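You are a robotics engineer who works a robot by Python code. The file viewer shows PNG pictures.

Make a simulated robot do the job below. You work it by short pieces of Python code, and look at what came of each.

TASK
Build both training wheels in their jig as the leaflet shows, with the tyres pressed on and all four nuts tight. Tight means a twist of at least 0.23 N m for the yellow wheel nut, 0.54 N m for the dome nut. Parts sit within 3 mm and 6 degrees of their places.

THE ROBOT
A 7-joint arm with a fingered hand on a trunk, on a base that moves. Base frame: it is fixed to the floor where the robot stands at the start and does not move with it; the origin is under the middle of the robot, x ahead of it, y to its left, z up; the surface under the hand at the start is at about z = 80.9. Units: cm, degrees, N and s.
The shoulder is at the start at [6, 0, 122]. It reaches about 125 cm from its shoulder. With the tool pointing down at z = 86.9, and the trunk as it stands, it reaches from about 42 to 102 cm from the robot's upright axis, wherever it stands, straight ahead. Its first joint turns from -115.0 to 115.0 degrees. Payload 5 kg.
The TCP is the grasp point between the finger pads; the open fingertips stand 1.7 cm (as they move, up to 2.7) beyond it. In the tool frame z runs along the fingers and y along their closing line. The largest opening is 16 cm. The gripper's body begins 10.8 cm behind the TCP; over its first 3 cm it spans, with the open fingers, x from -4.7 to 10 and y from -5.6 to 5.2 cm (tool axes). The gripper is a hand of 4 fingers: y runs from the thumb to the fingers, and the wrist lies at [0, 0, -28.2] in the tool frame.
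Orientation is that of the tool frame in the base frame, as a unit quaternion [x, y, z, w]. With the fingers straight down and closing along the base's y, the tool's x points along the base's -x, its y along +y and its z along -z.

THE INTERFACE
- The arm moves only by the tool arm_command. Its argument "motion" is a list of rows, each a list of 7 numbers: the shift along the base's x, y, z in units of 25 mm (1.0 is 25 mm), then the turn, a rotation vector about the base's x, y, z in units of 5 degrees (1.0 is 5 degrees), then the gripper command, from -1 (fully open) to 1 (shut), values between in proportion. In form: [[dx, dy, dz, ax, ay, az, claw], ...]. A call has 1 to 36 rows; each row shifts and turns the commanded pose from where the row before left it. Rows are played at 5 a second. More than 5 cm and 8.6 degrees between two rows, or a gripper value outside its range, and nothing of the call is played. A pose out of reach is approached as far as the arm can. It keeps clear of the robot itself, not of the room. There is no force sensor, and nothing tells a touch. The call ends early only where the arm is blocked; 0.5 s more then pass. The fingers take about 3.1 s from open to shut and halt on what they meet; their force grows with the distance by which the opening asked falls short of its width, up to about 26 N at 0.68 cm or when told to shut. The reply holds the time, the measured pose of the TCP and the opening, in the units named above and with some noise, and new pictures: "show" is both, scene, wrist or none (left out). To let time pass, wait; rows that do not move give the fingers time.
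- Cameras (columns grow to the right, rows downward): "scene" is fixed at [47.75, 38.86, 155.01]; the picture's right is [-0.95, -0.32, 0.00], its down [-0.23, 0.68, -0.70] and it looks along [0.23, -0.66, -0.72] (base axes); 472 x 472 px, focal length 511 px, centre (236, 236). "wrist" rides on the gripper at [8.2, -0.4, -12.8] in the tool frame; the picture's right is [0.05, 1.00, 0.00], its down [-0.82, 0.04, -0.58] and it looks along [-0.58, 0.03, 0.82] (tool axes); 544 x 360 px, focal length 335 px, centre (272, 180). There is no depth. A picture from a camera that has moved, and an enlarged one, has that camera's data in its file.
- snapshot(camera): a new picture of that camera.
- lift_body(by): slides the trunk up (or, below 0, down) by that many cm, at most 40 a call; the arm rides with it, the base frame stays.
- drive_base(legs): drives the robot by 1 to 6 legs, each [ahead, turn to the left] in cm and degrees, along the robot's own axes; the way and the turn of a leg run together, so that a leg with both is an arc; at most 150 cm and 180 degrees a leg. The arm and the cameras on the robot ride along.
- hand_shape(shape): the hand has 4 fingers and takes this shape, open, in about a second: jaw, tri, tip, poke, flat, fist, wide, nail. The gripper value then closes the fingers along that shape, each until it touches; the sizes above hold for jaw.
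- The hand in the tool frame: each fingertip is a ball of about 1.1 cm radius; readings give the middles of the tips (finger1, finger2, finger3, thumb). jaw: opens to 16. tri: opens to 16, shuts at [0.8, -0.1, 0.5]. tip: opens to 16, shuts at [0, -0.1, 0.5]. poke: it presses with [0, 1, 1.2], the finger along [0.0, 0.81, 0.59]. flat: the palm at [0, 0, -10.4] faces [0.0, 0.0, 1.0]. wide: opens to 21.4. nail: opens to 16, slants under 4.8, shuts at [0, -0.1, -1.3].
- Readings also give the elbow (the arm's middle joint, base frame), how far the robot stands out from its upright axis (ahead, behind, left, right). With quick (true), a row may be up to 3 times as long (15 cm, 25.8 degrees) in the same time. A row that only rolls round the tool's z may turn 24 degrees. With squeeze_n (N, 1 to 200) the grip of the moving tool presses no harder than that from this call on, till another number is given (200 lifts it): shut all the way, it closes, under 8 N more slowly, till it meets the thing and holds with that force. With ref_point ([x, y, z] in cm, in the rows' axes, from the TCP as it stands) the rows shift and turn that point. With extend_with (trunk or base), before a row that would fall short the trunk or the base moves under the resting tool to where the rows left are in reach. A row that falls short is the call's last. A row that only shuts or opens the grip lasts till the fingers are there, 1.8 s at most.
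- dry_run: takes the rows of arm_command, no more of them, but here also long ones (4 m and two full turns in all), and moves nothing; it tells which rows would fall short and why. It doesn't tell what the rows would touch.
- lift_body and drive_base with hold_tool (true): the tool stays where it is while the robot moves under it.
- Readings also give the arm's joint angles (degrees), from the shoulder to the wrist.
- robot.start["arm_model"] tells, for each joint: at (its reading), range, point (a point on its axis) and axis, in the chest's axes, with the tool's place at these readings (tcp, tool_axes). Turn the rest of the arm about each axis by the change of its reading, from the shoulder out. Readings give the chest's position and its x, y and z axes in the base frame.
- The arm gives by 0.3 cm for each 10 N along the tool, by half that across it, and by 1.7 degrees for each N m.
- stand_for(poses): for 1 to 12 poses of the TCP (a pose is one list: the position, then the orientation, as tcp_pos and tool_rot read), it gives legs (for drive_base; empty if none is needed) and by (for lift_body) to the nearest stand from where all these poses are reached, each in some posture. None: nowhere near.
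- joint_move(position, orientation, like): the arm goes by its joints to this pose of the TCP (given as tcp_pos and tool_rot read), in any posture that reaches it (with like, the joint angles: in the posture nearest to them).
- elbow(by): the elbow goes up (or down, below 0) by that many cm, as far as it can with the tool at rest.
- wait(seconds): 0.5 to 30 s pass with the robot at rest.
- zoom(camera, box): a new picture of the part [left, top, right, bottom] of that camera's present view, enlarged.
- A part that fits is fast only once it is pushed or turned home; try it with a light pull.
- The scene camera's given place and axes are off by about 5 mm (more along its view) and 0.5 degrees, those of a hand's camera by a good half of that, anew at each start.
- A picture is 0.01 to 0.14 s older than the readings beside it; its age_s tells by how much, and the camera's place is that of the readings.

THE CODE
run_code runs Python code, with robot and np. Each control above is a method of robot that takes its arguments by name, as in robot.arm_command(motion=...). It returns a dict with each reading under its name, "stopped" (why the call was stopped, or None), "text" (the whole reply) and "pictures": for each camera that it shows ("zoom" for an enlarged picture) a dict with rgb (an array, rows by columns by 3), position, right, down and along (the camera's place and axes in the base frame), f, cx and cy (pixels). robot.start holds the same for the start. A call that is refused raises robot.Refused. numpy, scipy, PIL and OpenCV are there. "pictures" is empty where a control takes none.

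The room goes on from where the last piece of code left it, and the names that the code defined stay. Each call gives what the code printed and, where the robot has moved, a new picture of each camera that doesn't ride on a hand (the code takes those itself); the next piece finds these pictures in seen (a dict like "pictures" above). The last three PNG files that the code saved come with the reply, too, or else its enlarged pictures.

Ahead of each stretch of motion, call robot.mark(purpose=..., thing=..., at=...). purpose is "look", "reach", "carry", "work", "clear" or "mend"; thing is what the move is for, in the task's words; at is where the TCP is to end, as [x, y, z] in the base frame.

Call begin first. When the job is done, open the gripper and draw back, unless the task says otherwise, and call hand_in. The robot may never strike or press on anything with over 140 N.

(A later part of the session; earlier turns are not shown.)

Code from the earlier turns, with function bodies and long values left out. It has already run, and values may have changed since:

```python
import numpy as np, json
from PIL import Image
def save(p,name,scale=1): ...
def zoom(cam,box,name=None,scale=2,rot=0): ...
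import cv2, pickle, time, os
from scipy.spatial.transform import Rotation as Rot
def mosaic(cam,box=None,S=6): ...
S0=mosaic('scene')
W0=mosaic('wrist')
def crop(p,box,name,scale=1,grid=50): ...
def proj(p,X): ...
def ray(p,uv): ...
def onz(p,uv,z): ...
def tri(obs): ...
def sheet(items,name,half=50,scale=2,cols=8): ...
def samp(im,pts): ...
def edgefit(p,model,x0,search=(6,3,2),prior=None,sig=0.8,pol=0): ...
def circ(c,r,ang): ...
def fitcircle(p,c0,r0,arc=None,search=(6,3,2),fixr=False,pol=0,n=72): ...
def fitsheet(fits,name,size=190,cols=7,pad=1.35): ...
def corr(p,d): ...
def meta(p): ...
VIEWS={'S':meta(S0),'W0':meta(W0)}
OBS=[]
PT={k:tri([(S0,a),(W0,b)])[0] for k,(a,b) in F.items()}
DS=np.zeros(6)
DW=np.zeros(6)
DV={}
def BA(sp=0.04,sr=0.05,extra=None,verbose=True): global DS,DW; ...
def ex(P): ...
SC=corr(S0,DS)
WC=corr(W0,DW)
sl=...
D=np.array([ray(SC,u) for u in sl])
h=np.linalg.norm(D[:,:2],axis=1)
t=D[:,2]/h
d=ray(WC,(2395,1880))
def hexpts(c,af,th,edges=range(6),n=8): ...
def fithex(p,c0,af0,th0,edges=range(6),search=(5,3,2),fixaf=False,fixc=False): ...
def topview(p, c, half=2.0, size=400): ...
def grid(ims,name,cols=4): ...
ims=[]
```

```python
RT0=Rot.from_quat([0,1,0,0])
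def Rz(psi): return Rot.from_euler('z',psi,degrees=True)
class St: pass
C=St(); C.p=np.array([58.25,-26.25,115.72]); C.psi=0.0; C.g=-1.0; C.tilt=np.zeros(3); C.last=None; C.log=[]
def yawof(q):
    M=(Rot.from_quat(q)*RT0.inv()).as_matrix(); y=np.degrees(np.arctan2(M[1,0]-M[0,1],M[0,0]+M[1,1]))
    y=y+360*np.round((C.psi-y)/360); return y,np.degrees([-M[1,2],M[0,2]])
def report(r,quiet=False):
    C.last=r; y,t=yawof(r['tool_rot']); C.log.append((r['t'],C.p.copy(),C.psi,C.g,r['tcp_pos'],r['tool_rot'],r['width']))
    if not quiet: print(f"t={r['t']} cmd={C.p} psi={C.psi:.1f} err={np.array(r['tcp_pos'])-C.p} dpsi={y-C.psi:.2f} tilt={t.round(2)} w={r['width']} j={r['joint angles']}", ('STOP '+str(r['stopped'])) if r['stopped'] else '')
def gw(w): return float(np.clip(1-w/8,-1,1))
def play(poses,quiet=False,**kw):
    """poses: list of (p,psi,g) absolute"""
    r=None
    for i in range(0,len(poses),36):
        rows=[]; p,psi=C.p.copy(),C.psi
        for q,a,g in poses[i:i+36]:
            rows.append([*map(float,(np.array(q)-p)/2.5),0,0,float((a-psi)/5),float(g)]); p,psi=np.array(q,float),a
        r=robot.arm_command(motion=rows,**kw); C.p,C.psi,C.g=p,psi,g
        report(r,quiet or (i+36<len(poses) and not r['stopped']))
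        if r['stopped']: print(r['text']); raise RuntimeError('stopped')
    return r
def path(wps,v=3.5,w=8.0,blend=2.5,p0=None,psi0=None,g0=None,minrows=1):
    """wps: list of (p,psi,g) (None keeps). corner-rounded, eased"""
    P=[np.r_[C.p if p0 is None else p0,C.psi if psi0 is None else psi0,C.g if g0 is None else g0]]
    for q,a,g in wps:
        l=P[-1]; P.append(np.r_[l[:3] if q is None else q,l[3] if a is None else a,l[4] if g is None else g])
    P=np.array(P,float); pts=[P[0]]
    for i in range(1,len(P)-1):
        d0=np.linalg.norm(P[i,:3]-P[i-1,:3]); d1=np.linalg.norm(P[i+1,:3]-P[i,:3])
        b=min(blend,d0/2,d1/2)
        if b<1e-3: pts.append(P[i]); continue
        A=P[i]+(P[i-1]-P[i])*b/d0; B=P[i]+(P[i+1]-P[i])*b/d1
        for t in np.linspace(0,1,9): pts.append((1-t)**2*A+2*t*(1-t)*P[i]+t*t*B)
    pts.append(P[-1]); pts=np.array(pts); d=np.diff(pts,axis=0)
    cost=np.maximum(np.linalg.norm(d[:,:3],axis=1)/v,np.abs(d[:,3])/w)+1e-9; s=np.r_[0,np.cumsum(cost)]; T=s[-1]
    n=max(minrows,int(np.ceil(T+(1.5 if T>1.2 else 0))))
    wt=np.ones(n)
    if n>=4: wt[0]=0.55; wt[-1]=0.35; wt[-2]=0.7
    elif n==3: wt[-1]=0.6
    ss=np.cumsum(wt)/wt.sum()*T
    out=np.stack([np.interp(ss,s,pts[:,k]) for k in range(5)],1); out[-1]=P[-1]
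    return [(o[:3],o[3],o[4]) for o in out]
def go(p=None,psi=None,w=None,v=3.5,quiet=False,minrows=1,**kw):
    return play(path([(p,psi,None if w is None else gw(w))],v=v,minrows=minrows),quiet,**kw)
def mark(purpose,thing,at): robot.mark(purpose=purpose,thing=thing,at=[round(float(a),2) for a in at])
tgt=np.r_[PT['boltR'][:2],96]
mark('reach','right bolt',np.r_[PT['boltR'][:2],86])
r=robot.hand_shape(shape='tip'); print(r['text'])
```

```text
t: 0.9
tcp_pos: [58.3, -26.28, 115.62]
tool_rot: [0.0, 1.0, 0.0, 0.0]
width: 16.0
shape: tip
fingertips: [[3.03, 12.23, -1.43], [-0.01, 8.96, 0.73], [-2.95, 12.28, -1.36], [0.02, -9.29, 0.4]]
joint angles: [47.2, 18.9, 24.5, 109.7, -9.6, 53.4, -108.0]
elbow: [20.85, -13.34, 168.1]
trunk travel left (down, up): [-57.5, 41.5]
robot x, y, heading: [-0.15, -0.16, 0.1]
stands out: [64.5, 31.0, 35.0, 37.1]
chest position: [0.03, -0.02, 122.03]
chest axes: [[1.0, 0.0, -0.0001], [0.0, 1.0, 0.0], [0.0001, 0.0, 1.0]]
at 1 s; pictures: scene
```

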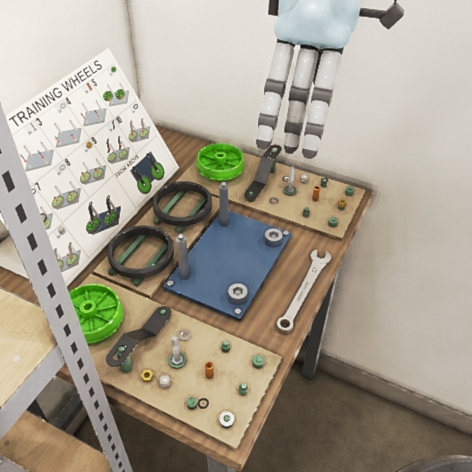

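```python
r=go(np.r_[PT['boltR'][:2],95.0],-8,3.2,v=2.6); print(r['text'])
W1=mosaic('wrist',S=3); print(meta(W1))
crop(W1,[0,0,1632,1080],'a.png',0.9,100)
zoom('scene',[230,100,360,230],'b.png')
```

```text
t=4.2 cmd=[ 63.355 -47.686  95.   ] psi=-8.0 err=[ 0.045 -0.034 -0.03 ] dpsi=0.20 tilt=[ 0.1  -0.24] w=2.96 j=[50.3, 47.7, 15.7, 89.1, -16.3, 45.3, -110.2] 
t: 4.2
tcp_pos: [63.4, -47.72, 94.97]
tool_rot: [0.068, 0.998, 0.001, 0.002]
width: 2.96
shape: tip
fingertips: [[2.98, 12.07, -1.09], [-0.01, 1.97, 0.46], [-3.05, 12.14, -1.09], [0.02, -2.76, 0.37]]
joint angles: [50.3, 47.7, 15.7, 89.1, -16.3, 45.3, -110.2]
elbow: [32.39, -29.87, 152.43]
joints allow a turn about the tool's z of: [330.0, -90.0]
trunk travel left (down, up): [-57.5, 41.5]
robot x, y, heading: [-0.15, -0.16, 0.1]
stands out: [70.1, 31.0, 35.0, 55.9]
chest position: [0.03, -0.02, 122.03]
chest axes: [[1.0, 0.0, 0.0], [0.0, 1.0, 0.0001], [0.0, -0.0001, 1.0]]
{'position': array([ 55.24, -46.96, 107.74]), 'right': array([ 0.083,  0.997, -0.   ]), 'down': array([ 0.812, -0.067,  0.58 ]), 'along': array([ 0.578, -0.048, -0.815]), 'f': 1004.1600000000001, 'cx': 816, 'cy': 540, 'cam': 'wrist'}
at 4 s; pictures: scene, a.png, b.png
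```

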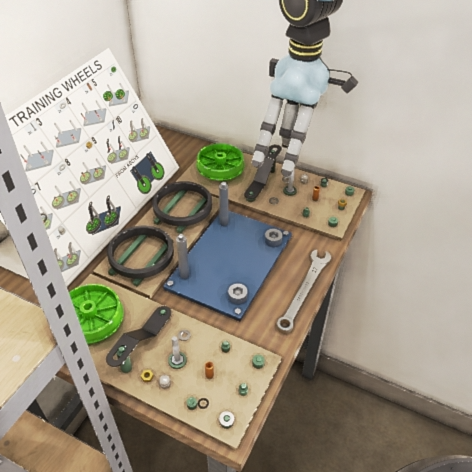

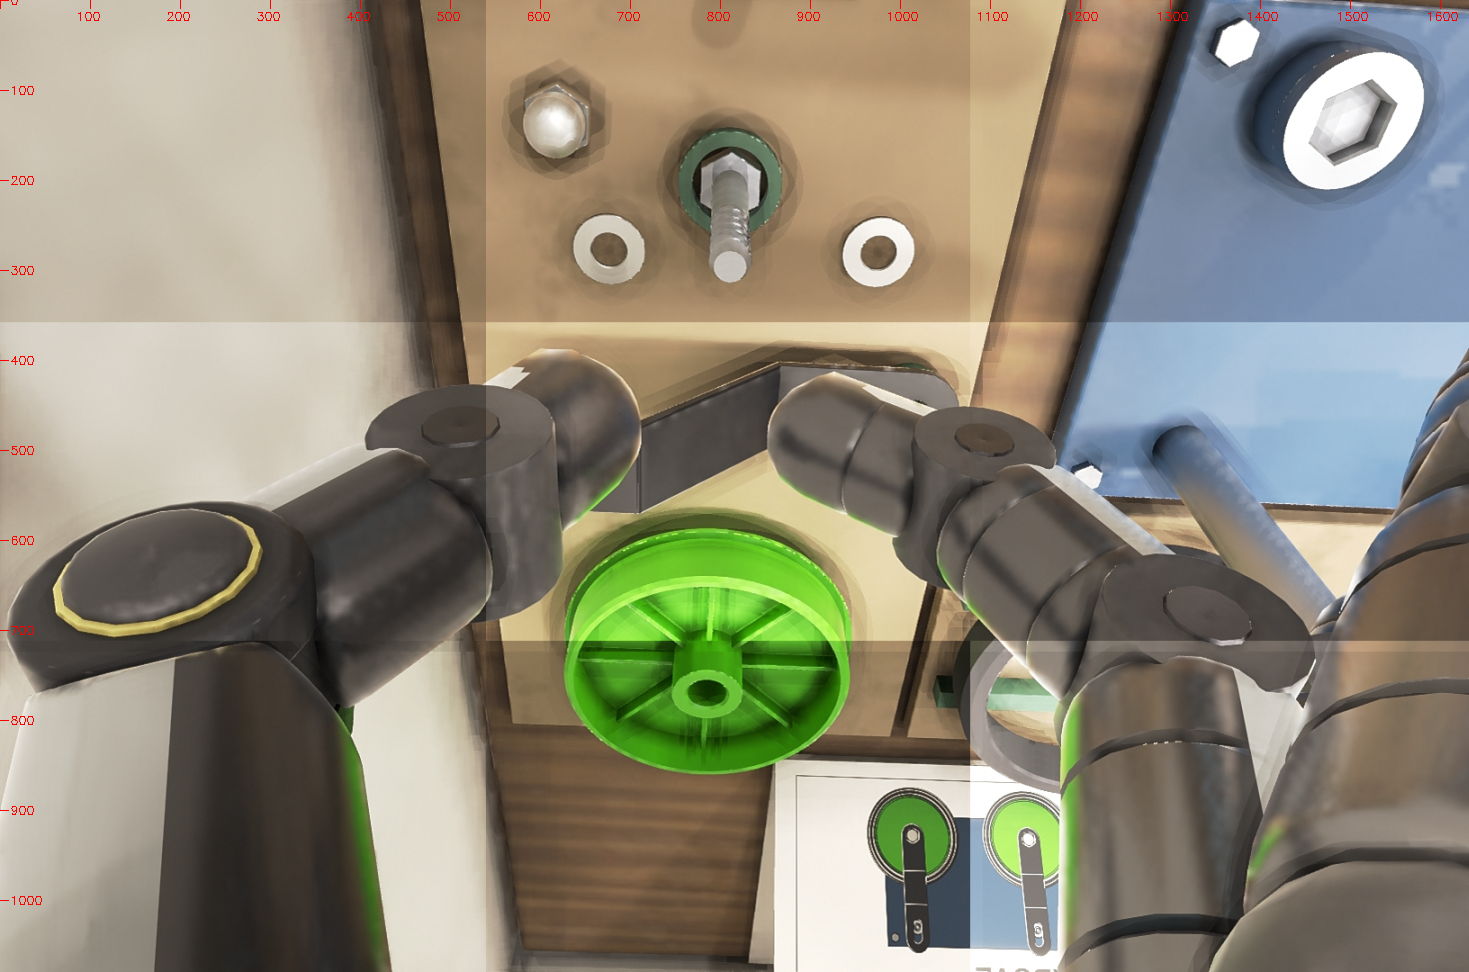

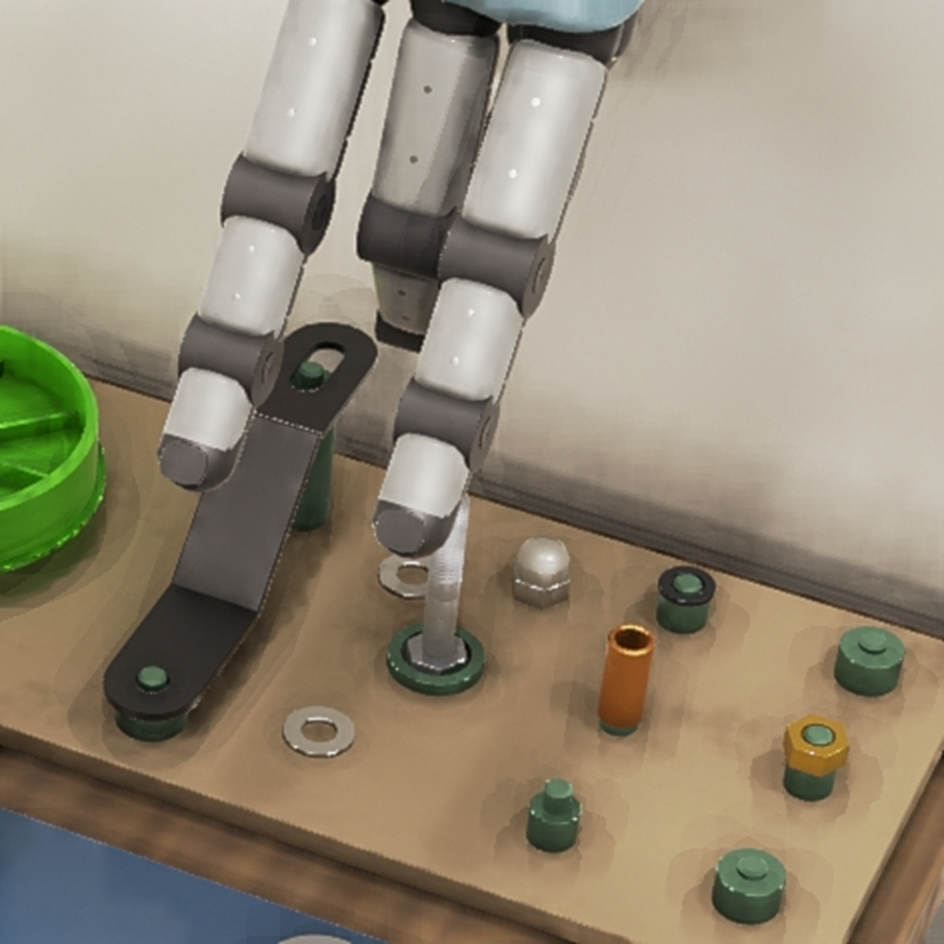

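```python
RAD={'sockR':1.7,'sockL':1.7,'postR':.435,'postL':.435,'wR1':1.09,'wR2':1.09,'wL1':1.09,'wL2':1.09,'kL':.92,'boltR':.38,'boltL':.38,'slR':.68,'slL':.68,'brRlo':.415,'brRhi':.415,'brLlo':.415,'whR':1.3,'whL':1.3,'pgR1':.42,'pgL1':.42,'pgL2':.4,'pgL3':.42,'scrR':.515,'scrL':.515,'scrL2':.515}
def rawcam(cam='wrist'):
    return robot.snapshot(camera=cam)['pictures'][cam]
def fixcam(p,cam,dv=None):
    if cam=='scene': return corr(p,DS)
    return corr(corr(p,dv) if dv is not None else p,DW)
def zoomat(cam,X,half,base=None,dv=None):
    """zoom around 3D point X with half-size (cm). returns corrected picture, raw meta"""
    base=base or rawcam(cam); b=fixcam(base,cam,dv); uv=proj(b,X)[0]; dist=(np.array(X)-b['position'])@b['along']
    W,H=(472,472) if cam=='scene' else (544,360)
    hh=max(half/dist*b['f'],H/12); hw=hh*W/H; hh=min(hh,H/2); hw=min(hw,W/2)
    x0=np.clip(uv[0]-hw,0,W-2*hw); y0=np.clip(uv[1]-hh,0,H-2*hh)
    p=robot.zoom(camera=cam,box=[int(x0),int(y0),int(x0+2*hw),int(y0+2*hh)])['pictures']['zoom']
    return fixcam(p,cam,dv)
def observe(name,keys,search=(14,6,3,2),png='a.png'):
    base=rawcam(); VIEWS[name]=dict(meta(base),f=334.72*6,cx=272*6,cy=180*6); fits=[]
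    global OBS
    OBS=[o for o in OBS if o[0]!=name]
    ref=corr(VIEWS[name],DW)
    for k in keys:
        uv=proj(ref,PT[k])[0]
        if not(20<uv[0]<3244 and 20<uv[1]<2140): print(k,'out'); continue
        p=zoomat('wrist',PT[k],RAD[k]*1.7,base)
        f=fitcircle(p,PT[k],RAD[k],search=search[:2],fixr=True); f=fitcircle(p,f['c'],RAD[k],search=search[2:])
        fits.append((k,f)); print(k,(f['c']-PT[k])[:2],round(f['r'],3),round(f['rms'],2))
        OBS.append((name,k,proj(ref,f['c'])[0],1.0+2*f['rms']))
    fitsheet(fits,png); return dict(fits)
ff=observe('W1',['boltR','wR1','wR2','sockR','scrR','whR'])
```

```text
boltR [-0.062 -0.039] 0.376 0.03
wR1 [-0.05  -0.071] 1.08 0.37
wR2 [-0.044 -0.028] 1.086 0.24
sockR [-0.073 -0.146] 1.691 0.02
scrR [-0.055 -0.134] 0.501 0.61
whR [-0.111 -0.018] 1.296 0.21
at 4 s; pictures: a.png
```

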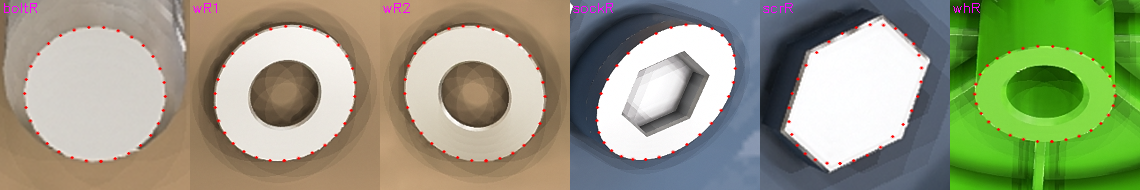

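```python
sd=BA(extra=ex)
for k in ['boltR','sockR','sockL','wR1']: print(k,PT[k],sd[k])
def camintool(r,p):
    R=Rot.from_quat(r['tool_rot']); Rm=np.stack([p['right'],p['down'],p['along']],1)
    return R.inv().apply(p['position']-np.array(r['tcp_pos'])), R.inv().as_matrix()@Rm
print(camintool(robot.start,W0)); print(camintool(r,W1)); print(repr(r['tool_rot']),repr(W1['along'].tolist()),W1['position'].tolist())
AM=robot.start['arm_model']
def FK(r):
    q=np.radians(np.array(r['joint angles'])-AM['at']); T=np.eye(4)
    for a,pt,ax in zip(q,AM['point'],AM['axis']):
        ax=np.array(ax)/np.linalg.norm(ax); Rm=Rot.from_rotvec(ax*a).as_matrix(); M=np.eye(4); M[:3,:3]=Rm; M[:3,3]=np.array(pt)-Rm@np.array(pt); T=T@M
    A=np.array(r['chest axes']).T
    pos=A@(T[:3,:3]@AM['tcp']+T[:3,3])+r['chest position']; return pos, Rot.from_matrix(A@T[:3,:3]@np.array(AM['tool_axes']).T)
pos,R=FK(r); print(pos,yawof(R.as_quat()))
```

```text
cost 5.219522096520176 DS [ 0.083  0.118 -0.704  0.268  0.525 -0.241] DW [-0.046  0.02   0.071  0.031  0.133  0.13 ] 
 sd [0.236 0.218 0.297 0.084 0.104 0.146 0.179 0.179 0.25  0.124 0.102 0.115]
S rms 0.23 None []
W0 rms 0.14 [-0.005 -0.008  0.008 -0.003  0.008 -0.018] []
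W1 rms 0.2 [ 0.004  0.009 -0.007  0.005 -0.     0.026] []
boltR [ 63.305 -47.722  87.6  ] [0.216 0.192 0.252]
sockR [ 62.606 -31.341  83.034] [0.215 0.19  0.252]
sockL [ 64.868 -15.472  83.036] [0.221 0.194 0.253]
wR1 [ 65.821 -43.394  81.119] [0.22  0.194 0.259]
(array([  8.19,  -0.27, -12.95]), array([[ 0.051, -0.816, -0.577],
       [ 0.999,  0.042,  0.03 ],
       [-0.001, -0.577,  0.817]]))
(array([  8.138,  -0.325, -12.802]), array([[ 0.053, -0.816, -0.576],
       [ 0.999,  0.045,  0.029],
       [ 0.002, -0.577,  0.817]]))
[0.068, 0.998, 0.001, 0.002] [0.5779, -0.0484, -0.8146] [55.24, -46.96, 107.74]
[ 63.368 -47.722  95.016] (np.float64(-7.801695076249588), array([-0.067, -0.143]))
at 4 s; pictures: none, as the robot has not moved
```

```python
CAMT=np.array([8.17,-0.35,-12.8]); 
_M=np.array([[0.051,-0.816,-0.577],[0.999,0.042,0.03],[0,-0.577,0.817]]); U,_,Vt=np.linalg.svd(_M); CAMR=U@Vt
def toolpose(praw):
    Rm=np.stack([praw['right'],praw['down'],praw['along']],1); U,_,Vt=np.linalg.svd(Rm); R=U@Vt@CAMR.T
    return praw['position']-R@CAMT,R
def overlay(p,polys,name=None,scale=2,col=(255,0,0)):
    im=cv2.resize(p['rgb'],None,fx=scale,fy=scale,interpolation=cv2.INTER_CUBIC)
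    for P in polys:
        for q in proj(p,P):
            Q=(q*scale-.5)*16
            if np.abs(Q).max()<1e6: cv2.circle(im,(int(Q[0]),int(Q[1])),18,col,-1,cv2.LINE_AA,4)
    if name: Image.fromarray(im).save(name)
    return im
def sphere(p,c,r):
    d=np.array(c)-p['position']; d/=np.linalg.norm(d); a=np.cross(d,p['right']); a/=np.linalg.norm(a); b=np.cross(d,a)
    t=np.radians(np.arange(0,360,8)); return np.vstack([c+r*(np.cos(t)[:,None]*a+np.sin(t)[:,None]*b),c])
base=rawcam(); tp,R=toolpose(base); print(tp)
p=zoomat('wrist',tp,3,base)
overlay(p,[sphere(p,tp+R@np.array(r['fingertips'][1]),1.1),sphere(p,tp+R@np.array(r['fingertips'][3]),1.1)],'a.png',2.2);
```

```text
[ 63.427 -47.718  94.969]
at 4 s; pictures: a.png
```

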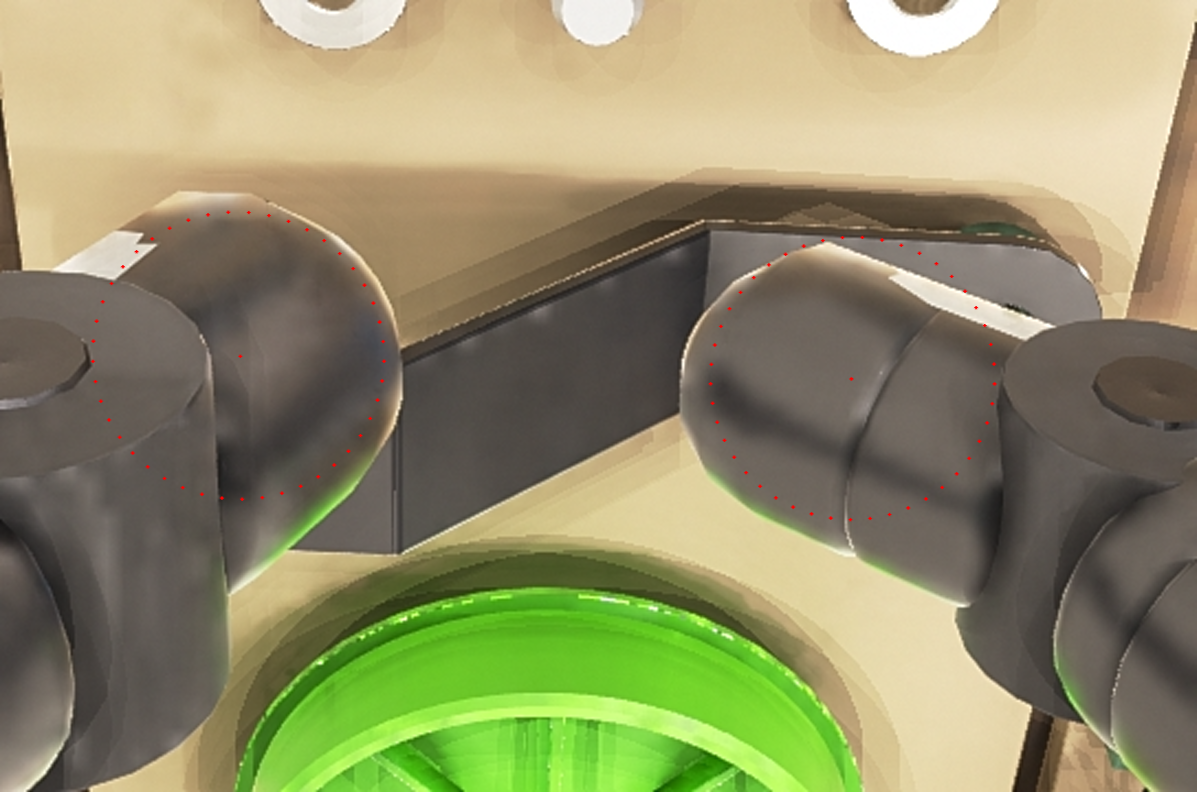

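```python
def Rt(psi): return (Rz(psi)*RT0).as_matrix()
def tcpfor(X,psi,off): return np.array(X,float)-Rt(psi)@np.array(off,float)
def grip(g=1.0,n=None,rows=1,**kw):
    if n is not None: kw['squeeze_n']=n
    r=play([(C.p.copy(),C.psi,g)]*rows,**kw); print('  tips',r['fingertips']); return r
def look(name='a.png',off=(0,0,0.5),half=3.5,scale=2.2):
    base=rawcam(); tp,R=toolpose(base); p=zoomat('wrist',tp+R@np.array(off),half,base)
    if name: save(p,name,scale)
    return p,tp,R
def slook(X,half=5,name='b.png',scale=1.7):
    p=zoomat('scene',X,half)
    if name: save(p,name,scale)
    return p
T=tcpfor(np.r_[PT['boltR'][:2],86.4],-8,[0,-0.25,0.45])
r=go(T,v=2.5)
ff=observe('W2',['wR1','wR2','sockR','boltR'],png='c.png')
p,tp,R=look('a.png'); print(tp)
```

```text
t=5.7 cmd=[ 63.34  -47.474  86.85 ] psi=-8.0 err=[-0.01  -0.036  0.02 ] dpsi=0.20 tilt=[ 0.1  -0.24] w=3.2 j=[49.1, 54.0, 14.1, 88.6, -18.0, 39.6, -108.9] 
wR1 [-0.007  0.014] 1.097 0.05
wR2 [0.011 0.027] 1.097 0.2
sockR out
boltR [0.006 0.027] 0.378 0.14
[ 63.428 -47.423  86.873]
at 6 s; pictures: scene, c.png, a.png
```

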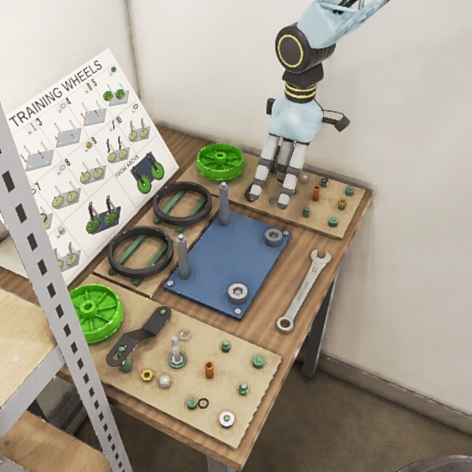

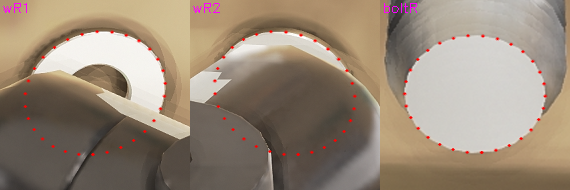

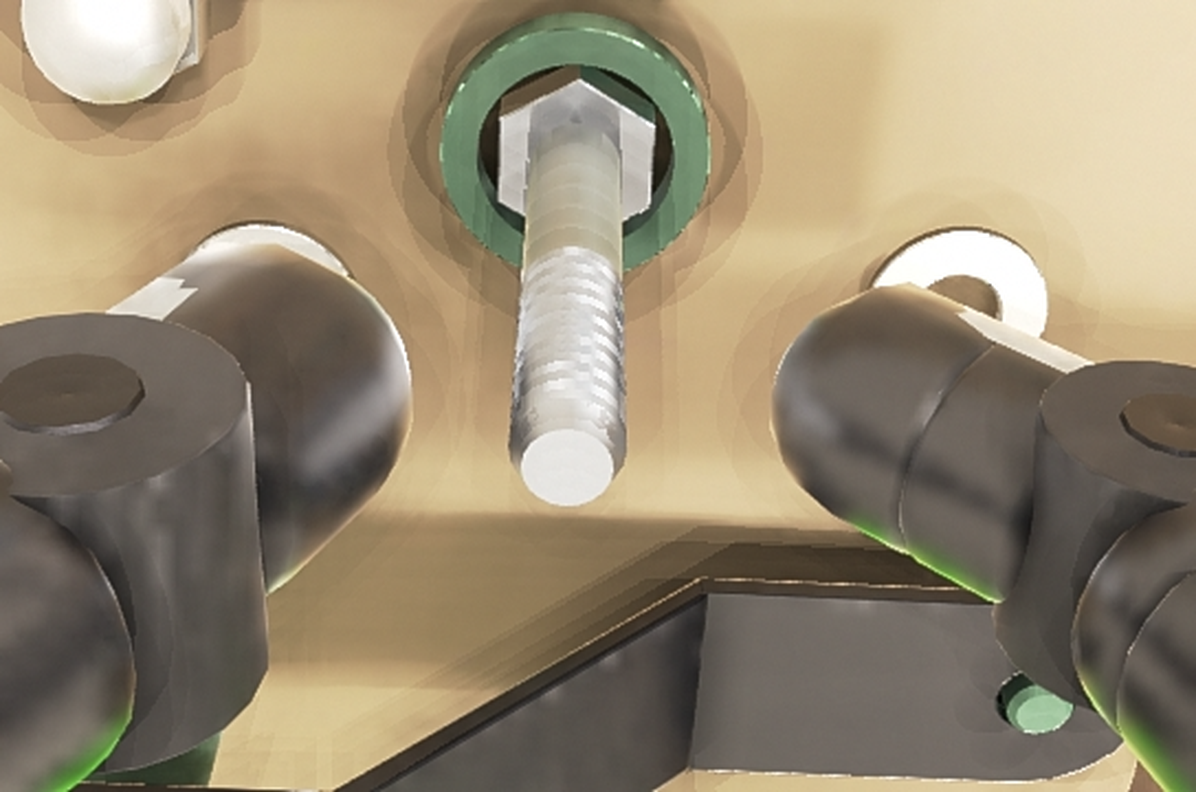

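```python
print(C.last['fingertips'])
OBS=[o for o in OBS if not(o[0]=='W2' and o[1]=='wR2')]
T=tcpfor(np.r_[PT['boltR'][:2],86.4],-8,[0,-0.05,0.45])+[-0.06,-0.03,0]
r=play([(T,-8,gw(2.2)),(T,-8,1.0),(T,-8,1.0)],squeeze_n=12); print(r['fingertips'])
p,tp,R=look('a.png'); print(tp)
```

```text
[[3.01, 12.29, -1.23], [0.01, 2.56, 0.65], [-3.07, 12.33, -1.36], [-0.02, -2.9, 0.44]]
t=7.8 cmd=[ 63.252 -47.702  86.85 ] psi=-8.0 err=[ 0.038  0.012 -0.13 ] dpsi=0.20 tilt=[ 0.1  -0.24] w=0.62 j=[49.3, 54.1, 14.1, 88.6, -17.9, 39.6, -109.0] 
[[3.01, 10.85, -0.21], [-0.02, 1.11, 0.53], [-3.02, 10.82, -0.18], [0.04, -1.59, 0.32]]
[ 63.362 -47.614  86.888]
at 8 s; pictures: scene, a.png
```

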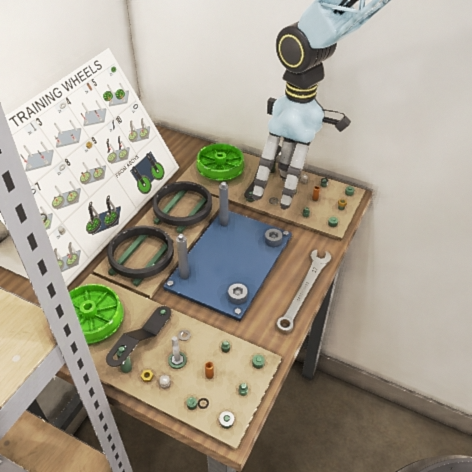

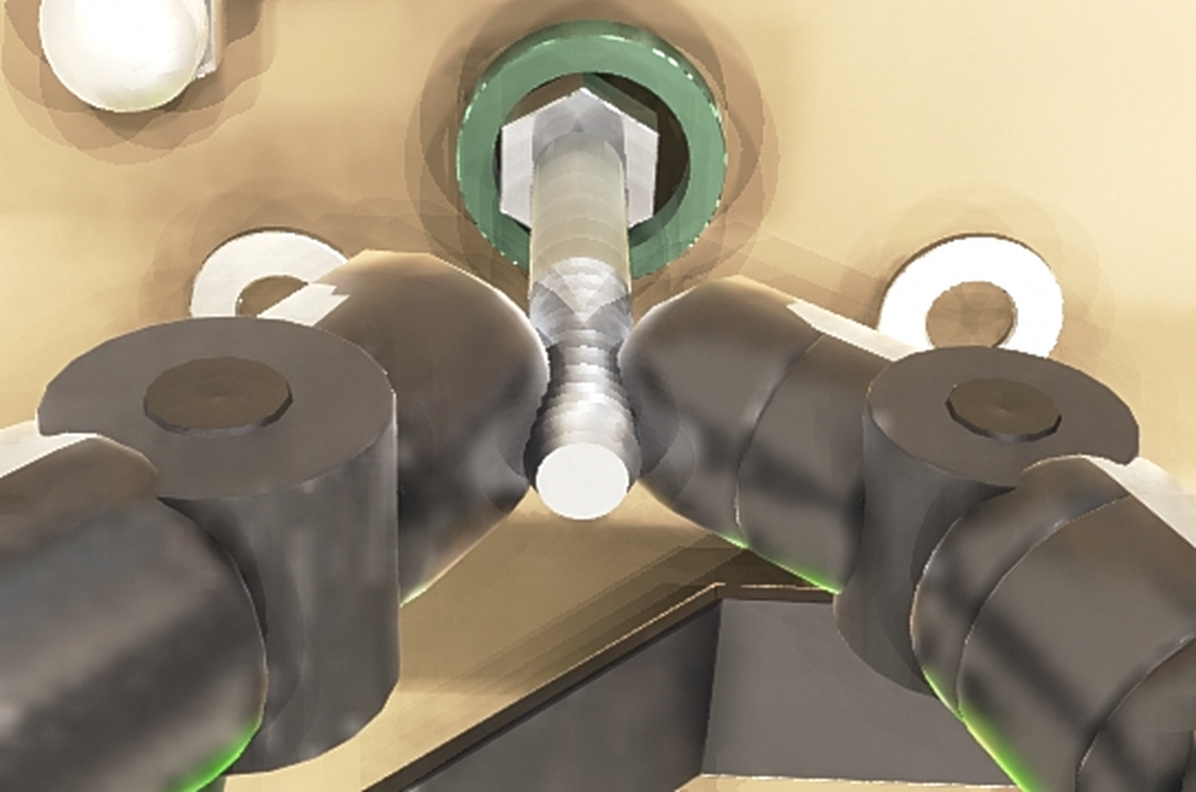

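```python
mark('carry','right bolt into its jig socket',np.r_[PT['sockR'][:2],88.3])
d=np.r_[(PT['sockR']-PT['boltR'])[:2],0]+[0,0.08,0]
P0=C.p.copy()
r=play(path([(P0+[0,0,4],None,None),(P0+d+[0,0,4],None,None),(P0+d+[0,0,2.6],None,None)],v=2.5,blend=2))
p,tp,R=look('a.png',(0,0,3),3.5); print(tp,r['fingertips'])
slook(PT['sockR']+[0,0,2],5);
```

```text
t=10.2 cmd=[ 62.553 -31.241  89.45 ] psi=-8.0 err=[ 0.057 -0.099 -0.05 ] dpsi=0.20 tilt=[ 0.11 -0.12] w=0.63 j=[39.2, 44.4, 13.4, 106.0, -18.1, 31.6, -96.2] 
[ 62.515 -31.219  89.478] [[3.02, 9.96, 0.31], [-0.02, 1.11, 0.53], [-3.01, 10.08, 0.35], [0.04, -1.59, 0.32]]
at 10 s; pictures: scene, a.png, b.png
```

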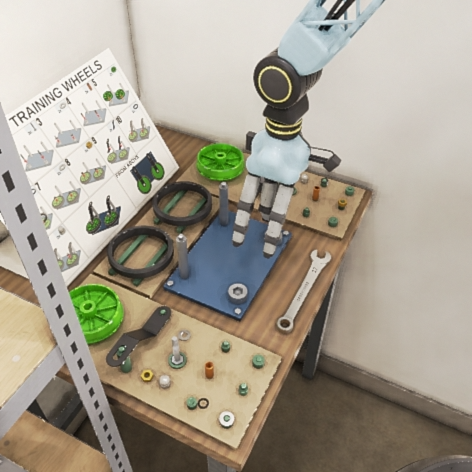

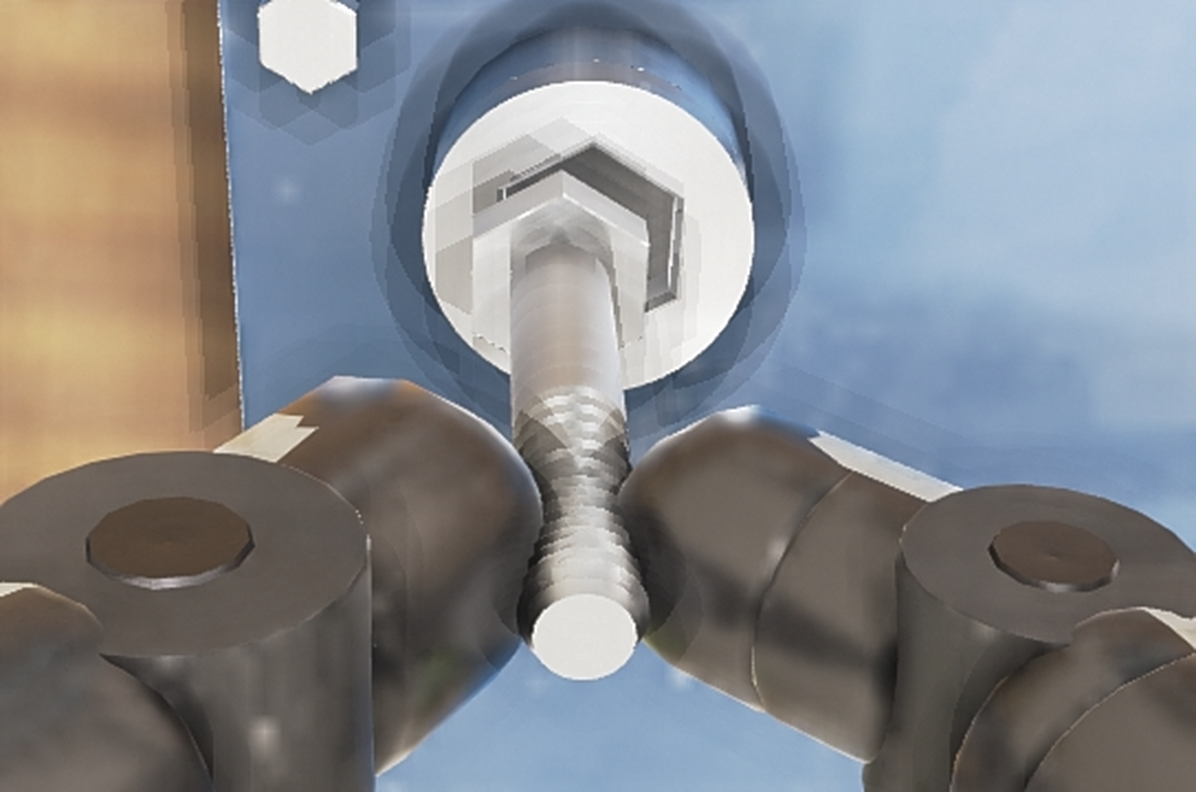

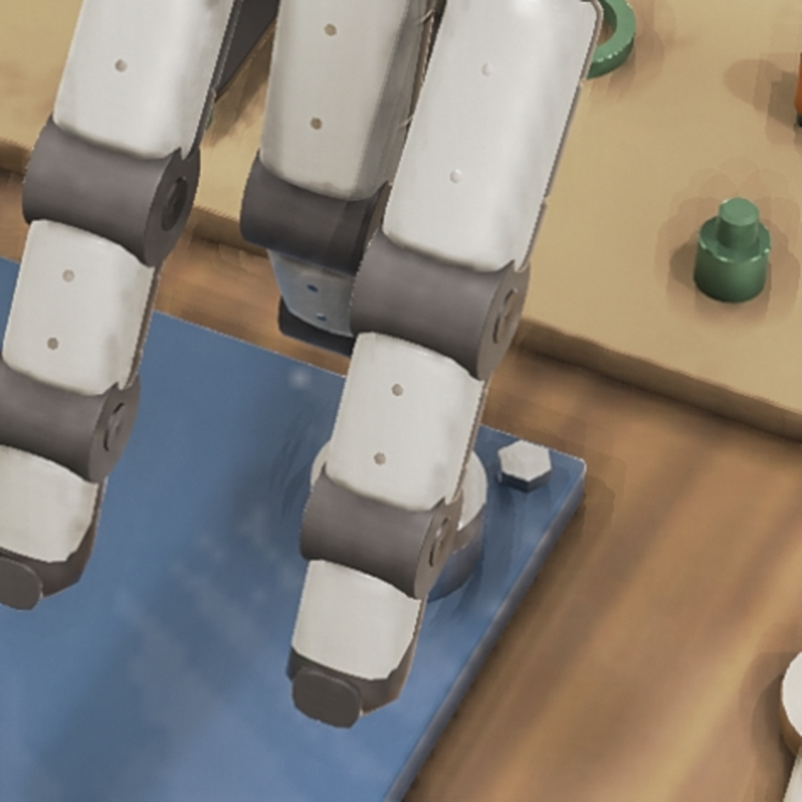

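```python
fs_=fitcircle(p,PT['sockR'],1.7,search=(10,4,2)); print('sock',fs_['c'],fs_['r'],fs_['rms'])
zb=PT['boltR'][2]+2.6
uvt=np.array([584,636])/2.2
ft=fitcircle(p,onz(p,uvt,zb),.38,search=(6,3,2)); print('top',ft['c'],ft['r'])
c0=onz(p,np.array([560,283])/2.2,zb-6.0)
fh=fithex(p,c0,1.7,22,edges=[1,2,3,4],search=(4,3,2)); print('head',fh['c'],fh['af'],fh['th'],fh['rms'])
fitsheet([('s',fs_),('t',ft),('h',fh)],'a.png',400)
```

```text
sock [ 62.53  -31.358  83.034] 1.7082920274799036 0.014701061726236765
top [ 62.55 -31.35  90.2 ] 0.38335064547425024
head [ 62.485 -31.635  84.2  ] 1.7079208022200991 23.48035948708948 0.25252301751529077
at 10 s; pictures: a.png
```

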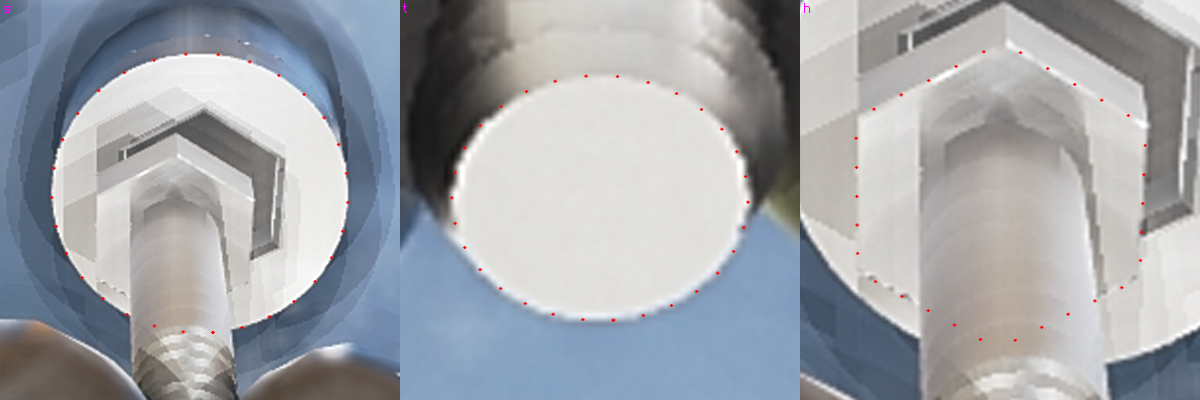

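```python
OBS.append(('W3','sockR',None,1)); OBS.pop()
P0=C.p+[0.05,0.30,0]
r=play([(P0+[0,0,-.15],-9.3,1),(P0+[0,0,-.3],-9.3,1),(P0+[0,0,-.55],-9.3,1),(P0+[0,0,-.8],-9.3,1),(P0+[0,-.08,-1.0],-9.3,1),(P0+[0,-.18,-1.15],-9.3,1)])
p,tp,R=look('a.png',(0,0,3),3.5); print(tp,r['fingertips'])
```

```text
t=11.9 cmd=[ 62.603 -31.121  88.3  ] psi=-9.3 err=[ 0.067 -0.059  0.05 ] dpsi=0.12 tilt=[0. 0.] w=0.63 j=[38.7, 45.3, 12.8, 105.9, -17.8, 30.6, -94.8] 
[ 62.721 -31.072  88.468] [[3.02, 9.96, 0.31], [-0.02, 1.11, 0.53], [-3.01, 10.08, 0.35], [0.04, -1.59, 0.32]]
at 12 s; pictures: scene, a.png
```

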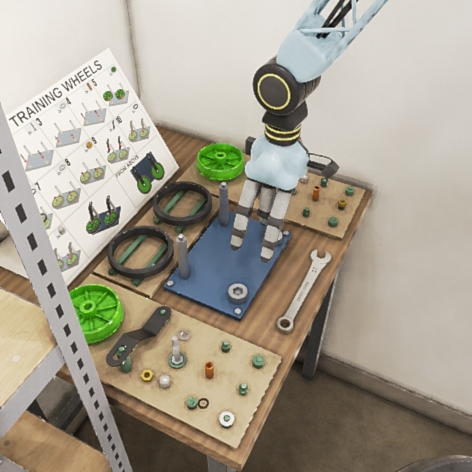

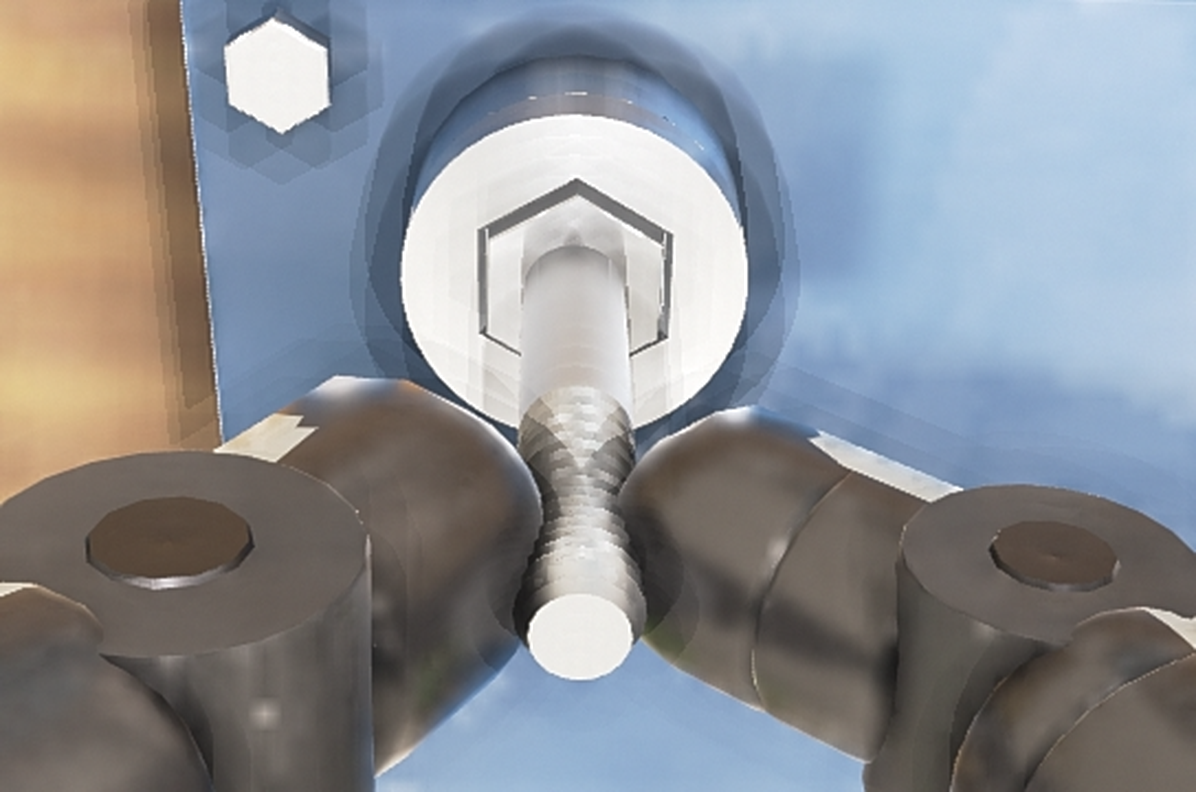

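```python
P0=C.p.copy()
r=play([(P0+[-.04,-.05,-.2],-9.3,1),(P0+[-.06,-.08,-.25],-9.3,1)])
mark('clear','right bolt',P0+[0,0,5])
r=grip(gw(3.0))
p,tp,R=look('b.png',(0,0,3),3.5)
mark('reach','left bolt',np.r_[PT['boltL'][:2],86.8])
T=tcpfor(np.r_[PT['boltL'][:2],86.4],25,[0,-0.15,0.45])
r=play(path([(P0+[0,0,7],None,None),(np.r_[T[:2],95.5],25,None),(np.r_[T[:2],92],25,None)],v=3.5,blend=3))
W=mosaic('wrist',S=2); save(W,'a.png',1.2)
```

```text
t=12.7 cmd=[ 62.543 -31.201  88.05 ] psi=-9.3 err=[ 0.107 -0.049  0.27 ] dpsi=0.12 tilt=[0. 0.] w=0.66 j=[38.7, 45.5, 12.7, 105.8, -17.9, 30.5, -94.9] 
t=14.1 cmd=[ 62.543 -31.201  88.05 ] psi=-9.3 err=[-0.013 -0.059  0.12 ] dpsi=0.12 tilt=[0. 0.] w=3.15 j=[38.7, 45.6, 12.7, 105.8, -17.9, 30.5, -94.8] 
  tips [[3.09, 12.18, -1.24], [0.04, 2.62, 0.57], [-3.03, 12.16, -1.26], [0.0, -2.73, 0.44]]
t=17.3 cmd=[70.039  0.214 92.   ] psi=25.0 err=[ 0.001 -0.044 -0.04 ] dpsi=-0.29 tilt=[0.09 0.14] w=3.15 j=[16.6, 43.0, 21.7, 107.1, -25.9, 35.0, -93.5]
at 17 s; pictures: scene, b.png, a.png
```

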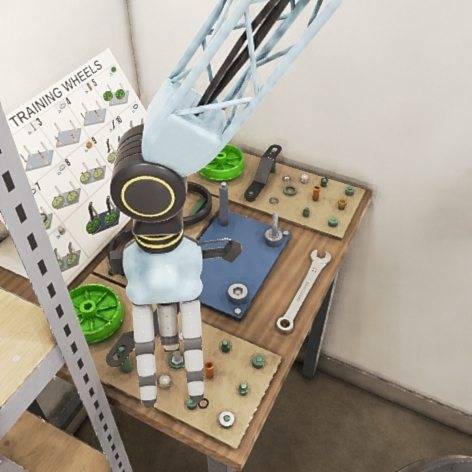

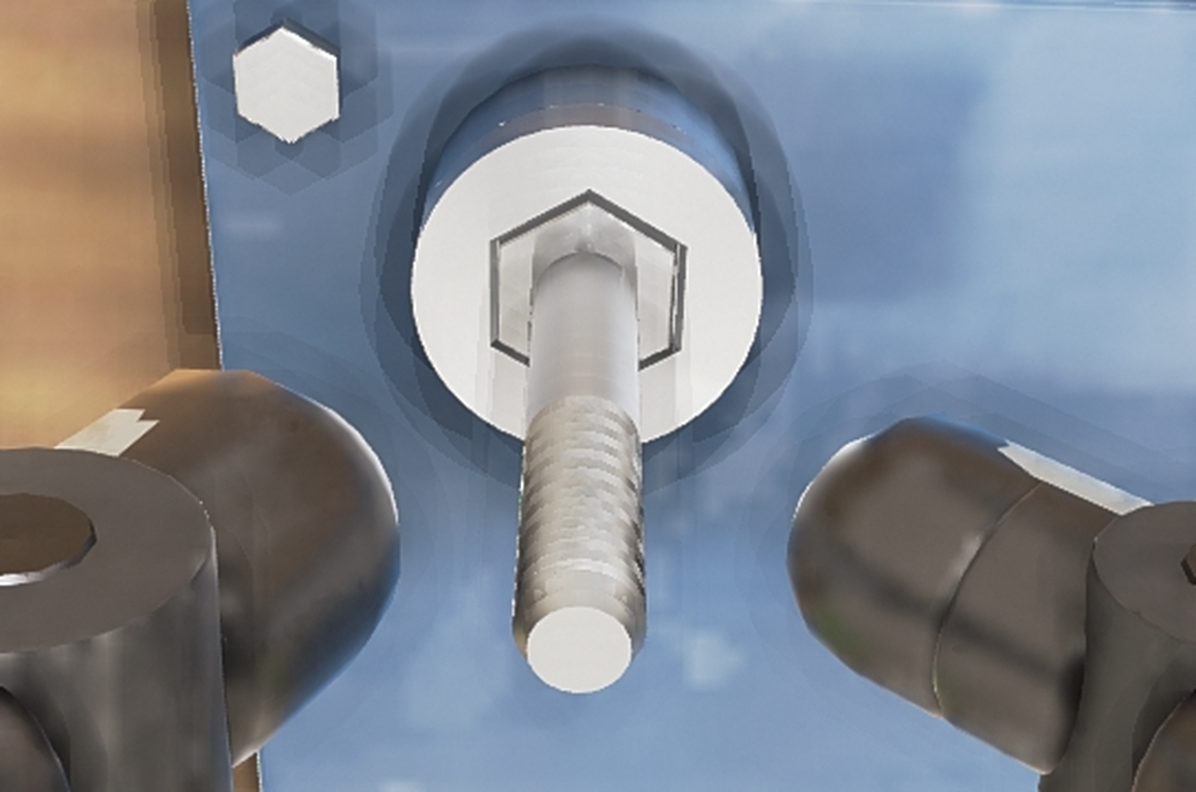

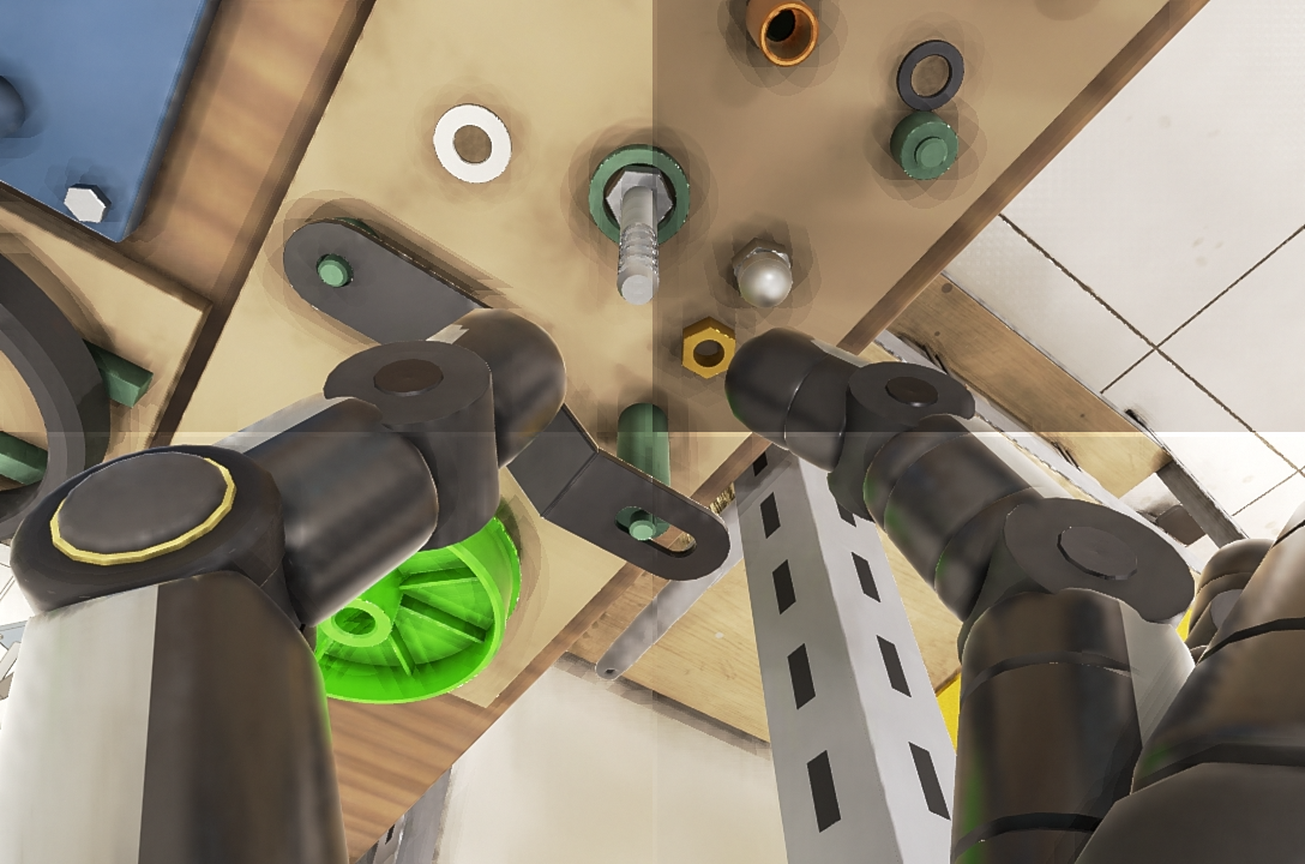

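```python
ff=observe('W4',['boltL','wL1','kL','brLlo','scrL2','whL'],search=(24,8,3,2))
sd=BA(sp=0.05,sr=0.06,extra=ex)
for k in ['boltL','sockR','sockL','wR1','wL1']: print(k,PT[k],sd[k])
SC=corr(S0,DS); Wc=corr(corr(W,DV['W4']),DW)
d=ray(Wc,np.array([896,665])/1.2); ds=ray(SC,(253,1603))
t=np.linalg.solve(np.stack([d[:2],-ds[:2]],1),SC['position'][:2]-Wc['position'][:2]); print('upright front slot',Wc['position']+t[0]*d)
d=ray(Wc,np.array([845,650])/1.2); ds=ray(SC,(365,1603))
t=np.linalg.solve(np.stack([d[:2],-ds[:2]],1),SC['position'][:2]-Wc['position'][:2]); print('upright corner',Wc['position']+t[0]*d)
```

```text
boltL [0.102 0.009] 0.377 0.11
wL1 [0.114 0.032] 1.09 0.3
kL [ 0.104 -0.013] 0.914 0.74
brLlo [0.118 0.034] 0.42 0.02
scrL2 [0.12  0.044] 0.51 0.47
whL [0.091 0.043] 1.302 0.18
cost 6.3936692875310825 DS [-0.018  0.161 -0.816  0.259  0.524 -0.196] DW [ 0.047  0.033  0.086 -0.013  0.094  0.178] 
 sd [0.181 0.208 0.219 0.079 0.101 0.118 0.148 0.159 0.222 0.105 0.092 0.099]
S rms 0.24 None []
W0 rms 0.15 [ 0.003 -0.008  0.023 -0.014  0.024 -0.038] []
W1 rms 0.2 [0.011 0.012 0.001 0.011 0.001 0.021] []
W2 rms 0.16 [-0.017  0.001 -0.001 -0.008 -0.002  0.006] []
W4 rms 0.18 [ 0.006 -0.004 -0.02   0.01  -0.014  0.026] []
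boltL [70.193  0.18  87.579] [0.163 0.163 0.244]
sockR [ 62.675 -31.246  83.012] [0.159 0.155 0.246]
sockL [ 64.948 -15.372  83.013] [0.157 0.155 0.246]
wR1 [ 65.885 -43.312  81.087] [0.171 0.164 0.249]
wL1 [71.083 -4.759 81.088] [0.166 0.164 0.249]
upright front slot [77.292 12.771 88.63 ]
upright corner [77.067 10.585 89.043]
at 17 s; pictures: a.png
```

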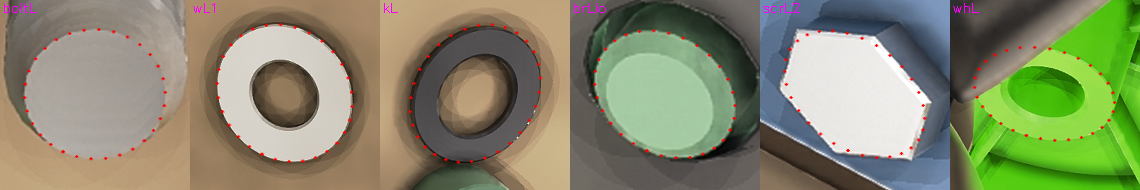

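```python
T=tcpfor(np.r_[PT['boltL'][:2],86.4],25,[0,-0.12,0.45])
r=go(T,v=2.5)
p,tp,R=look('a.png'); ft=fitcircle(p,PT['boltL'],.38,search=(14,5,2)); print(tp,R.T@(ft['c']-tp),ft['r'],r['fingertips'])
```

```text
t=18.5 cmd=[70.142  0.289 86.85 ] psi=25.0 err=[-0.092  0.061  0.13 ] dpsi=-0.29 tilt=[0.22 0.05] w=3.15 j=[14.7, 47.5, 19.3, 106.3, -27.9, 31.0, -91.7] 
[70.278  0.352 86.895] [ 0.229 -0.186 -0.686] 0.37573111967180306 [[2.97, 12.34, -1.48], [0.04, 2.62, 0.57], [-3.03, 12.43, -1.48], [0.0, -2.73, 0.44]]
at 19 s; pictures: scene, a.png
```

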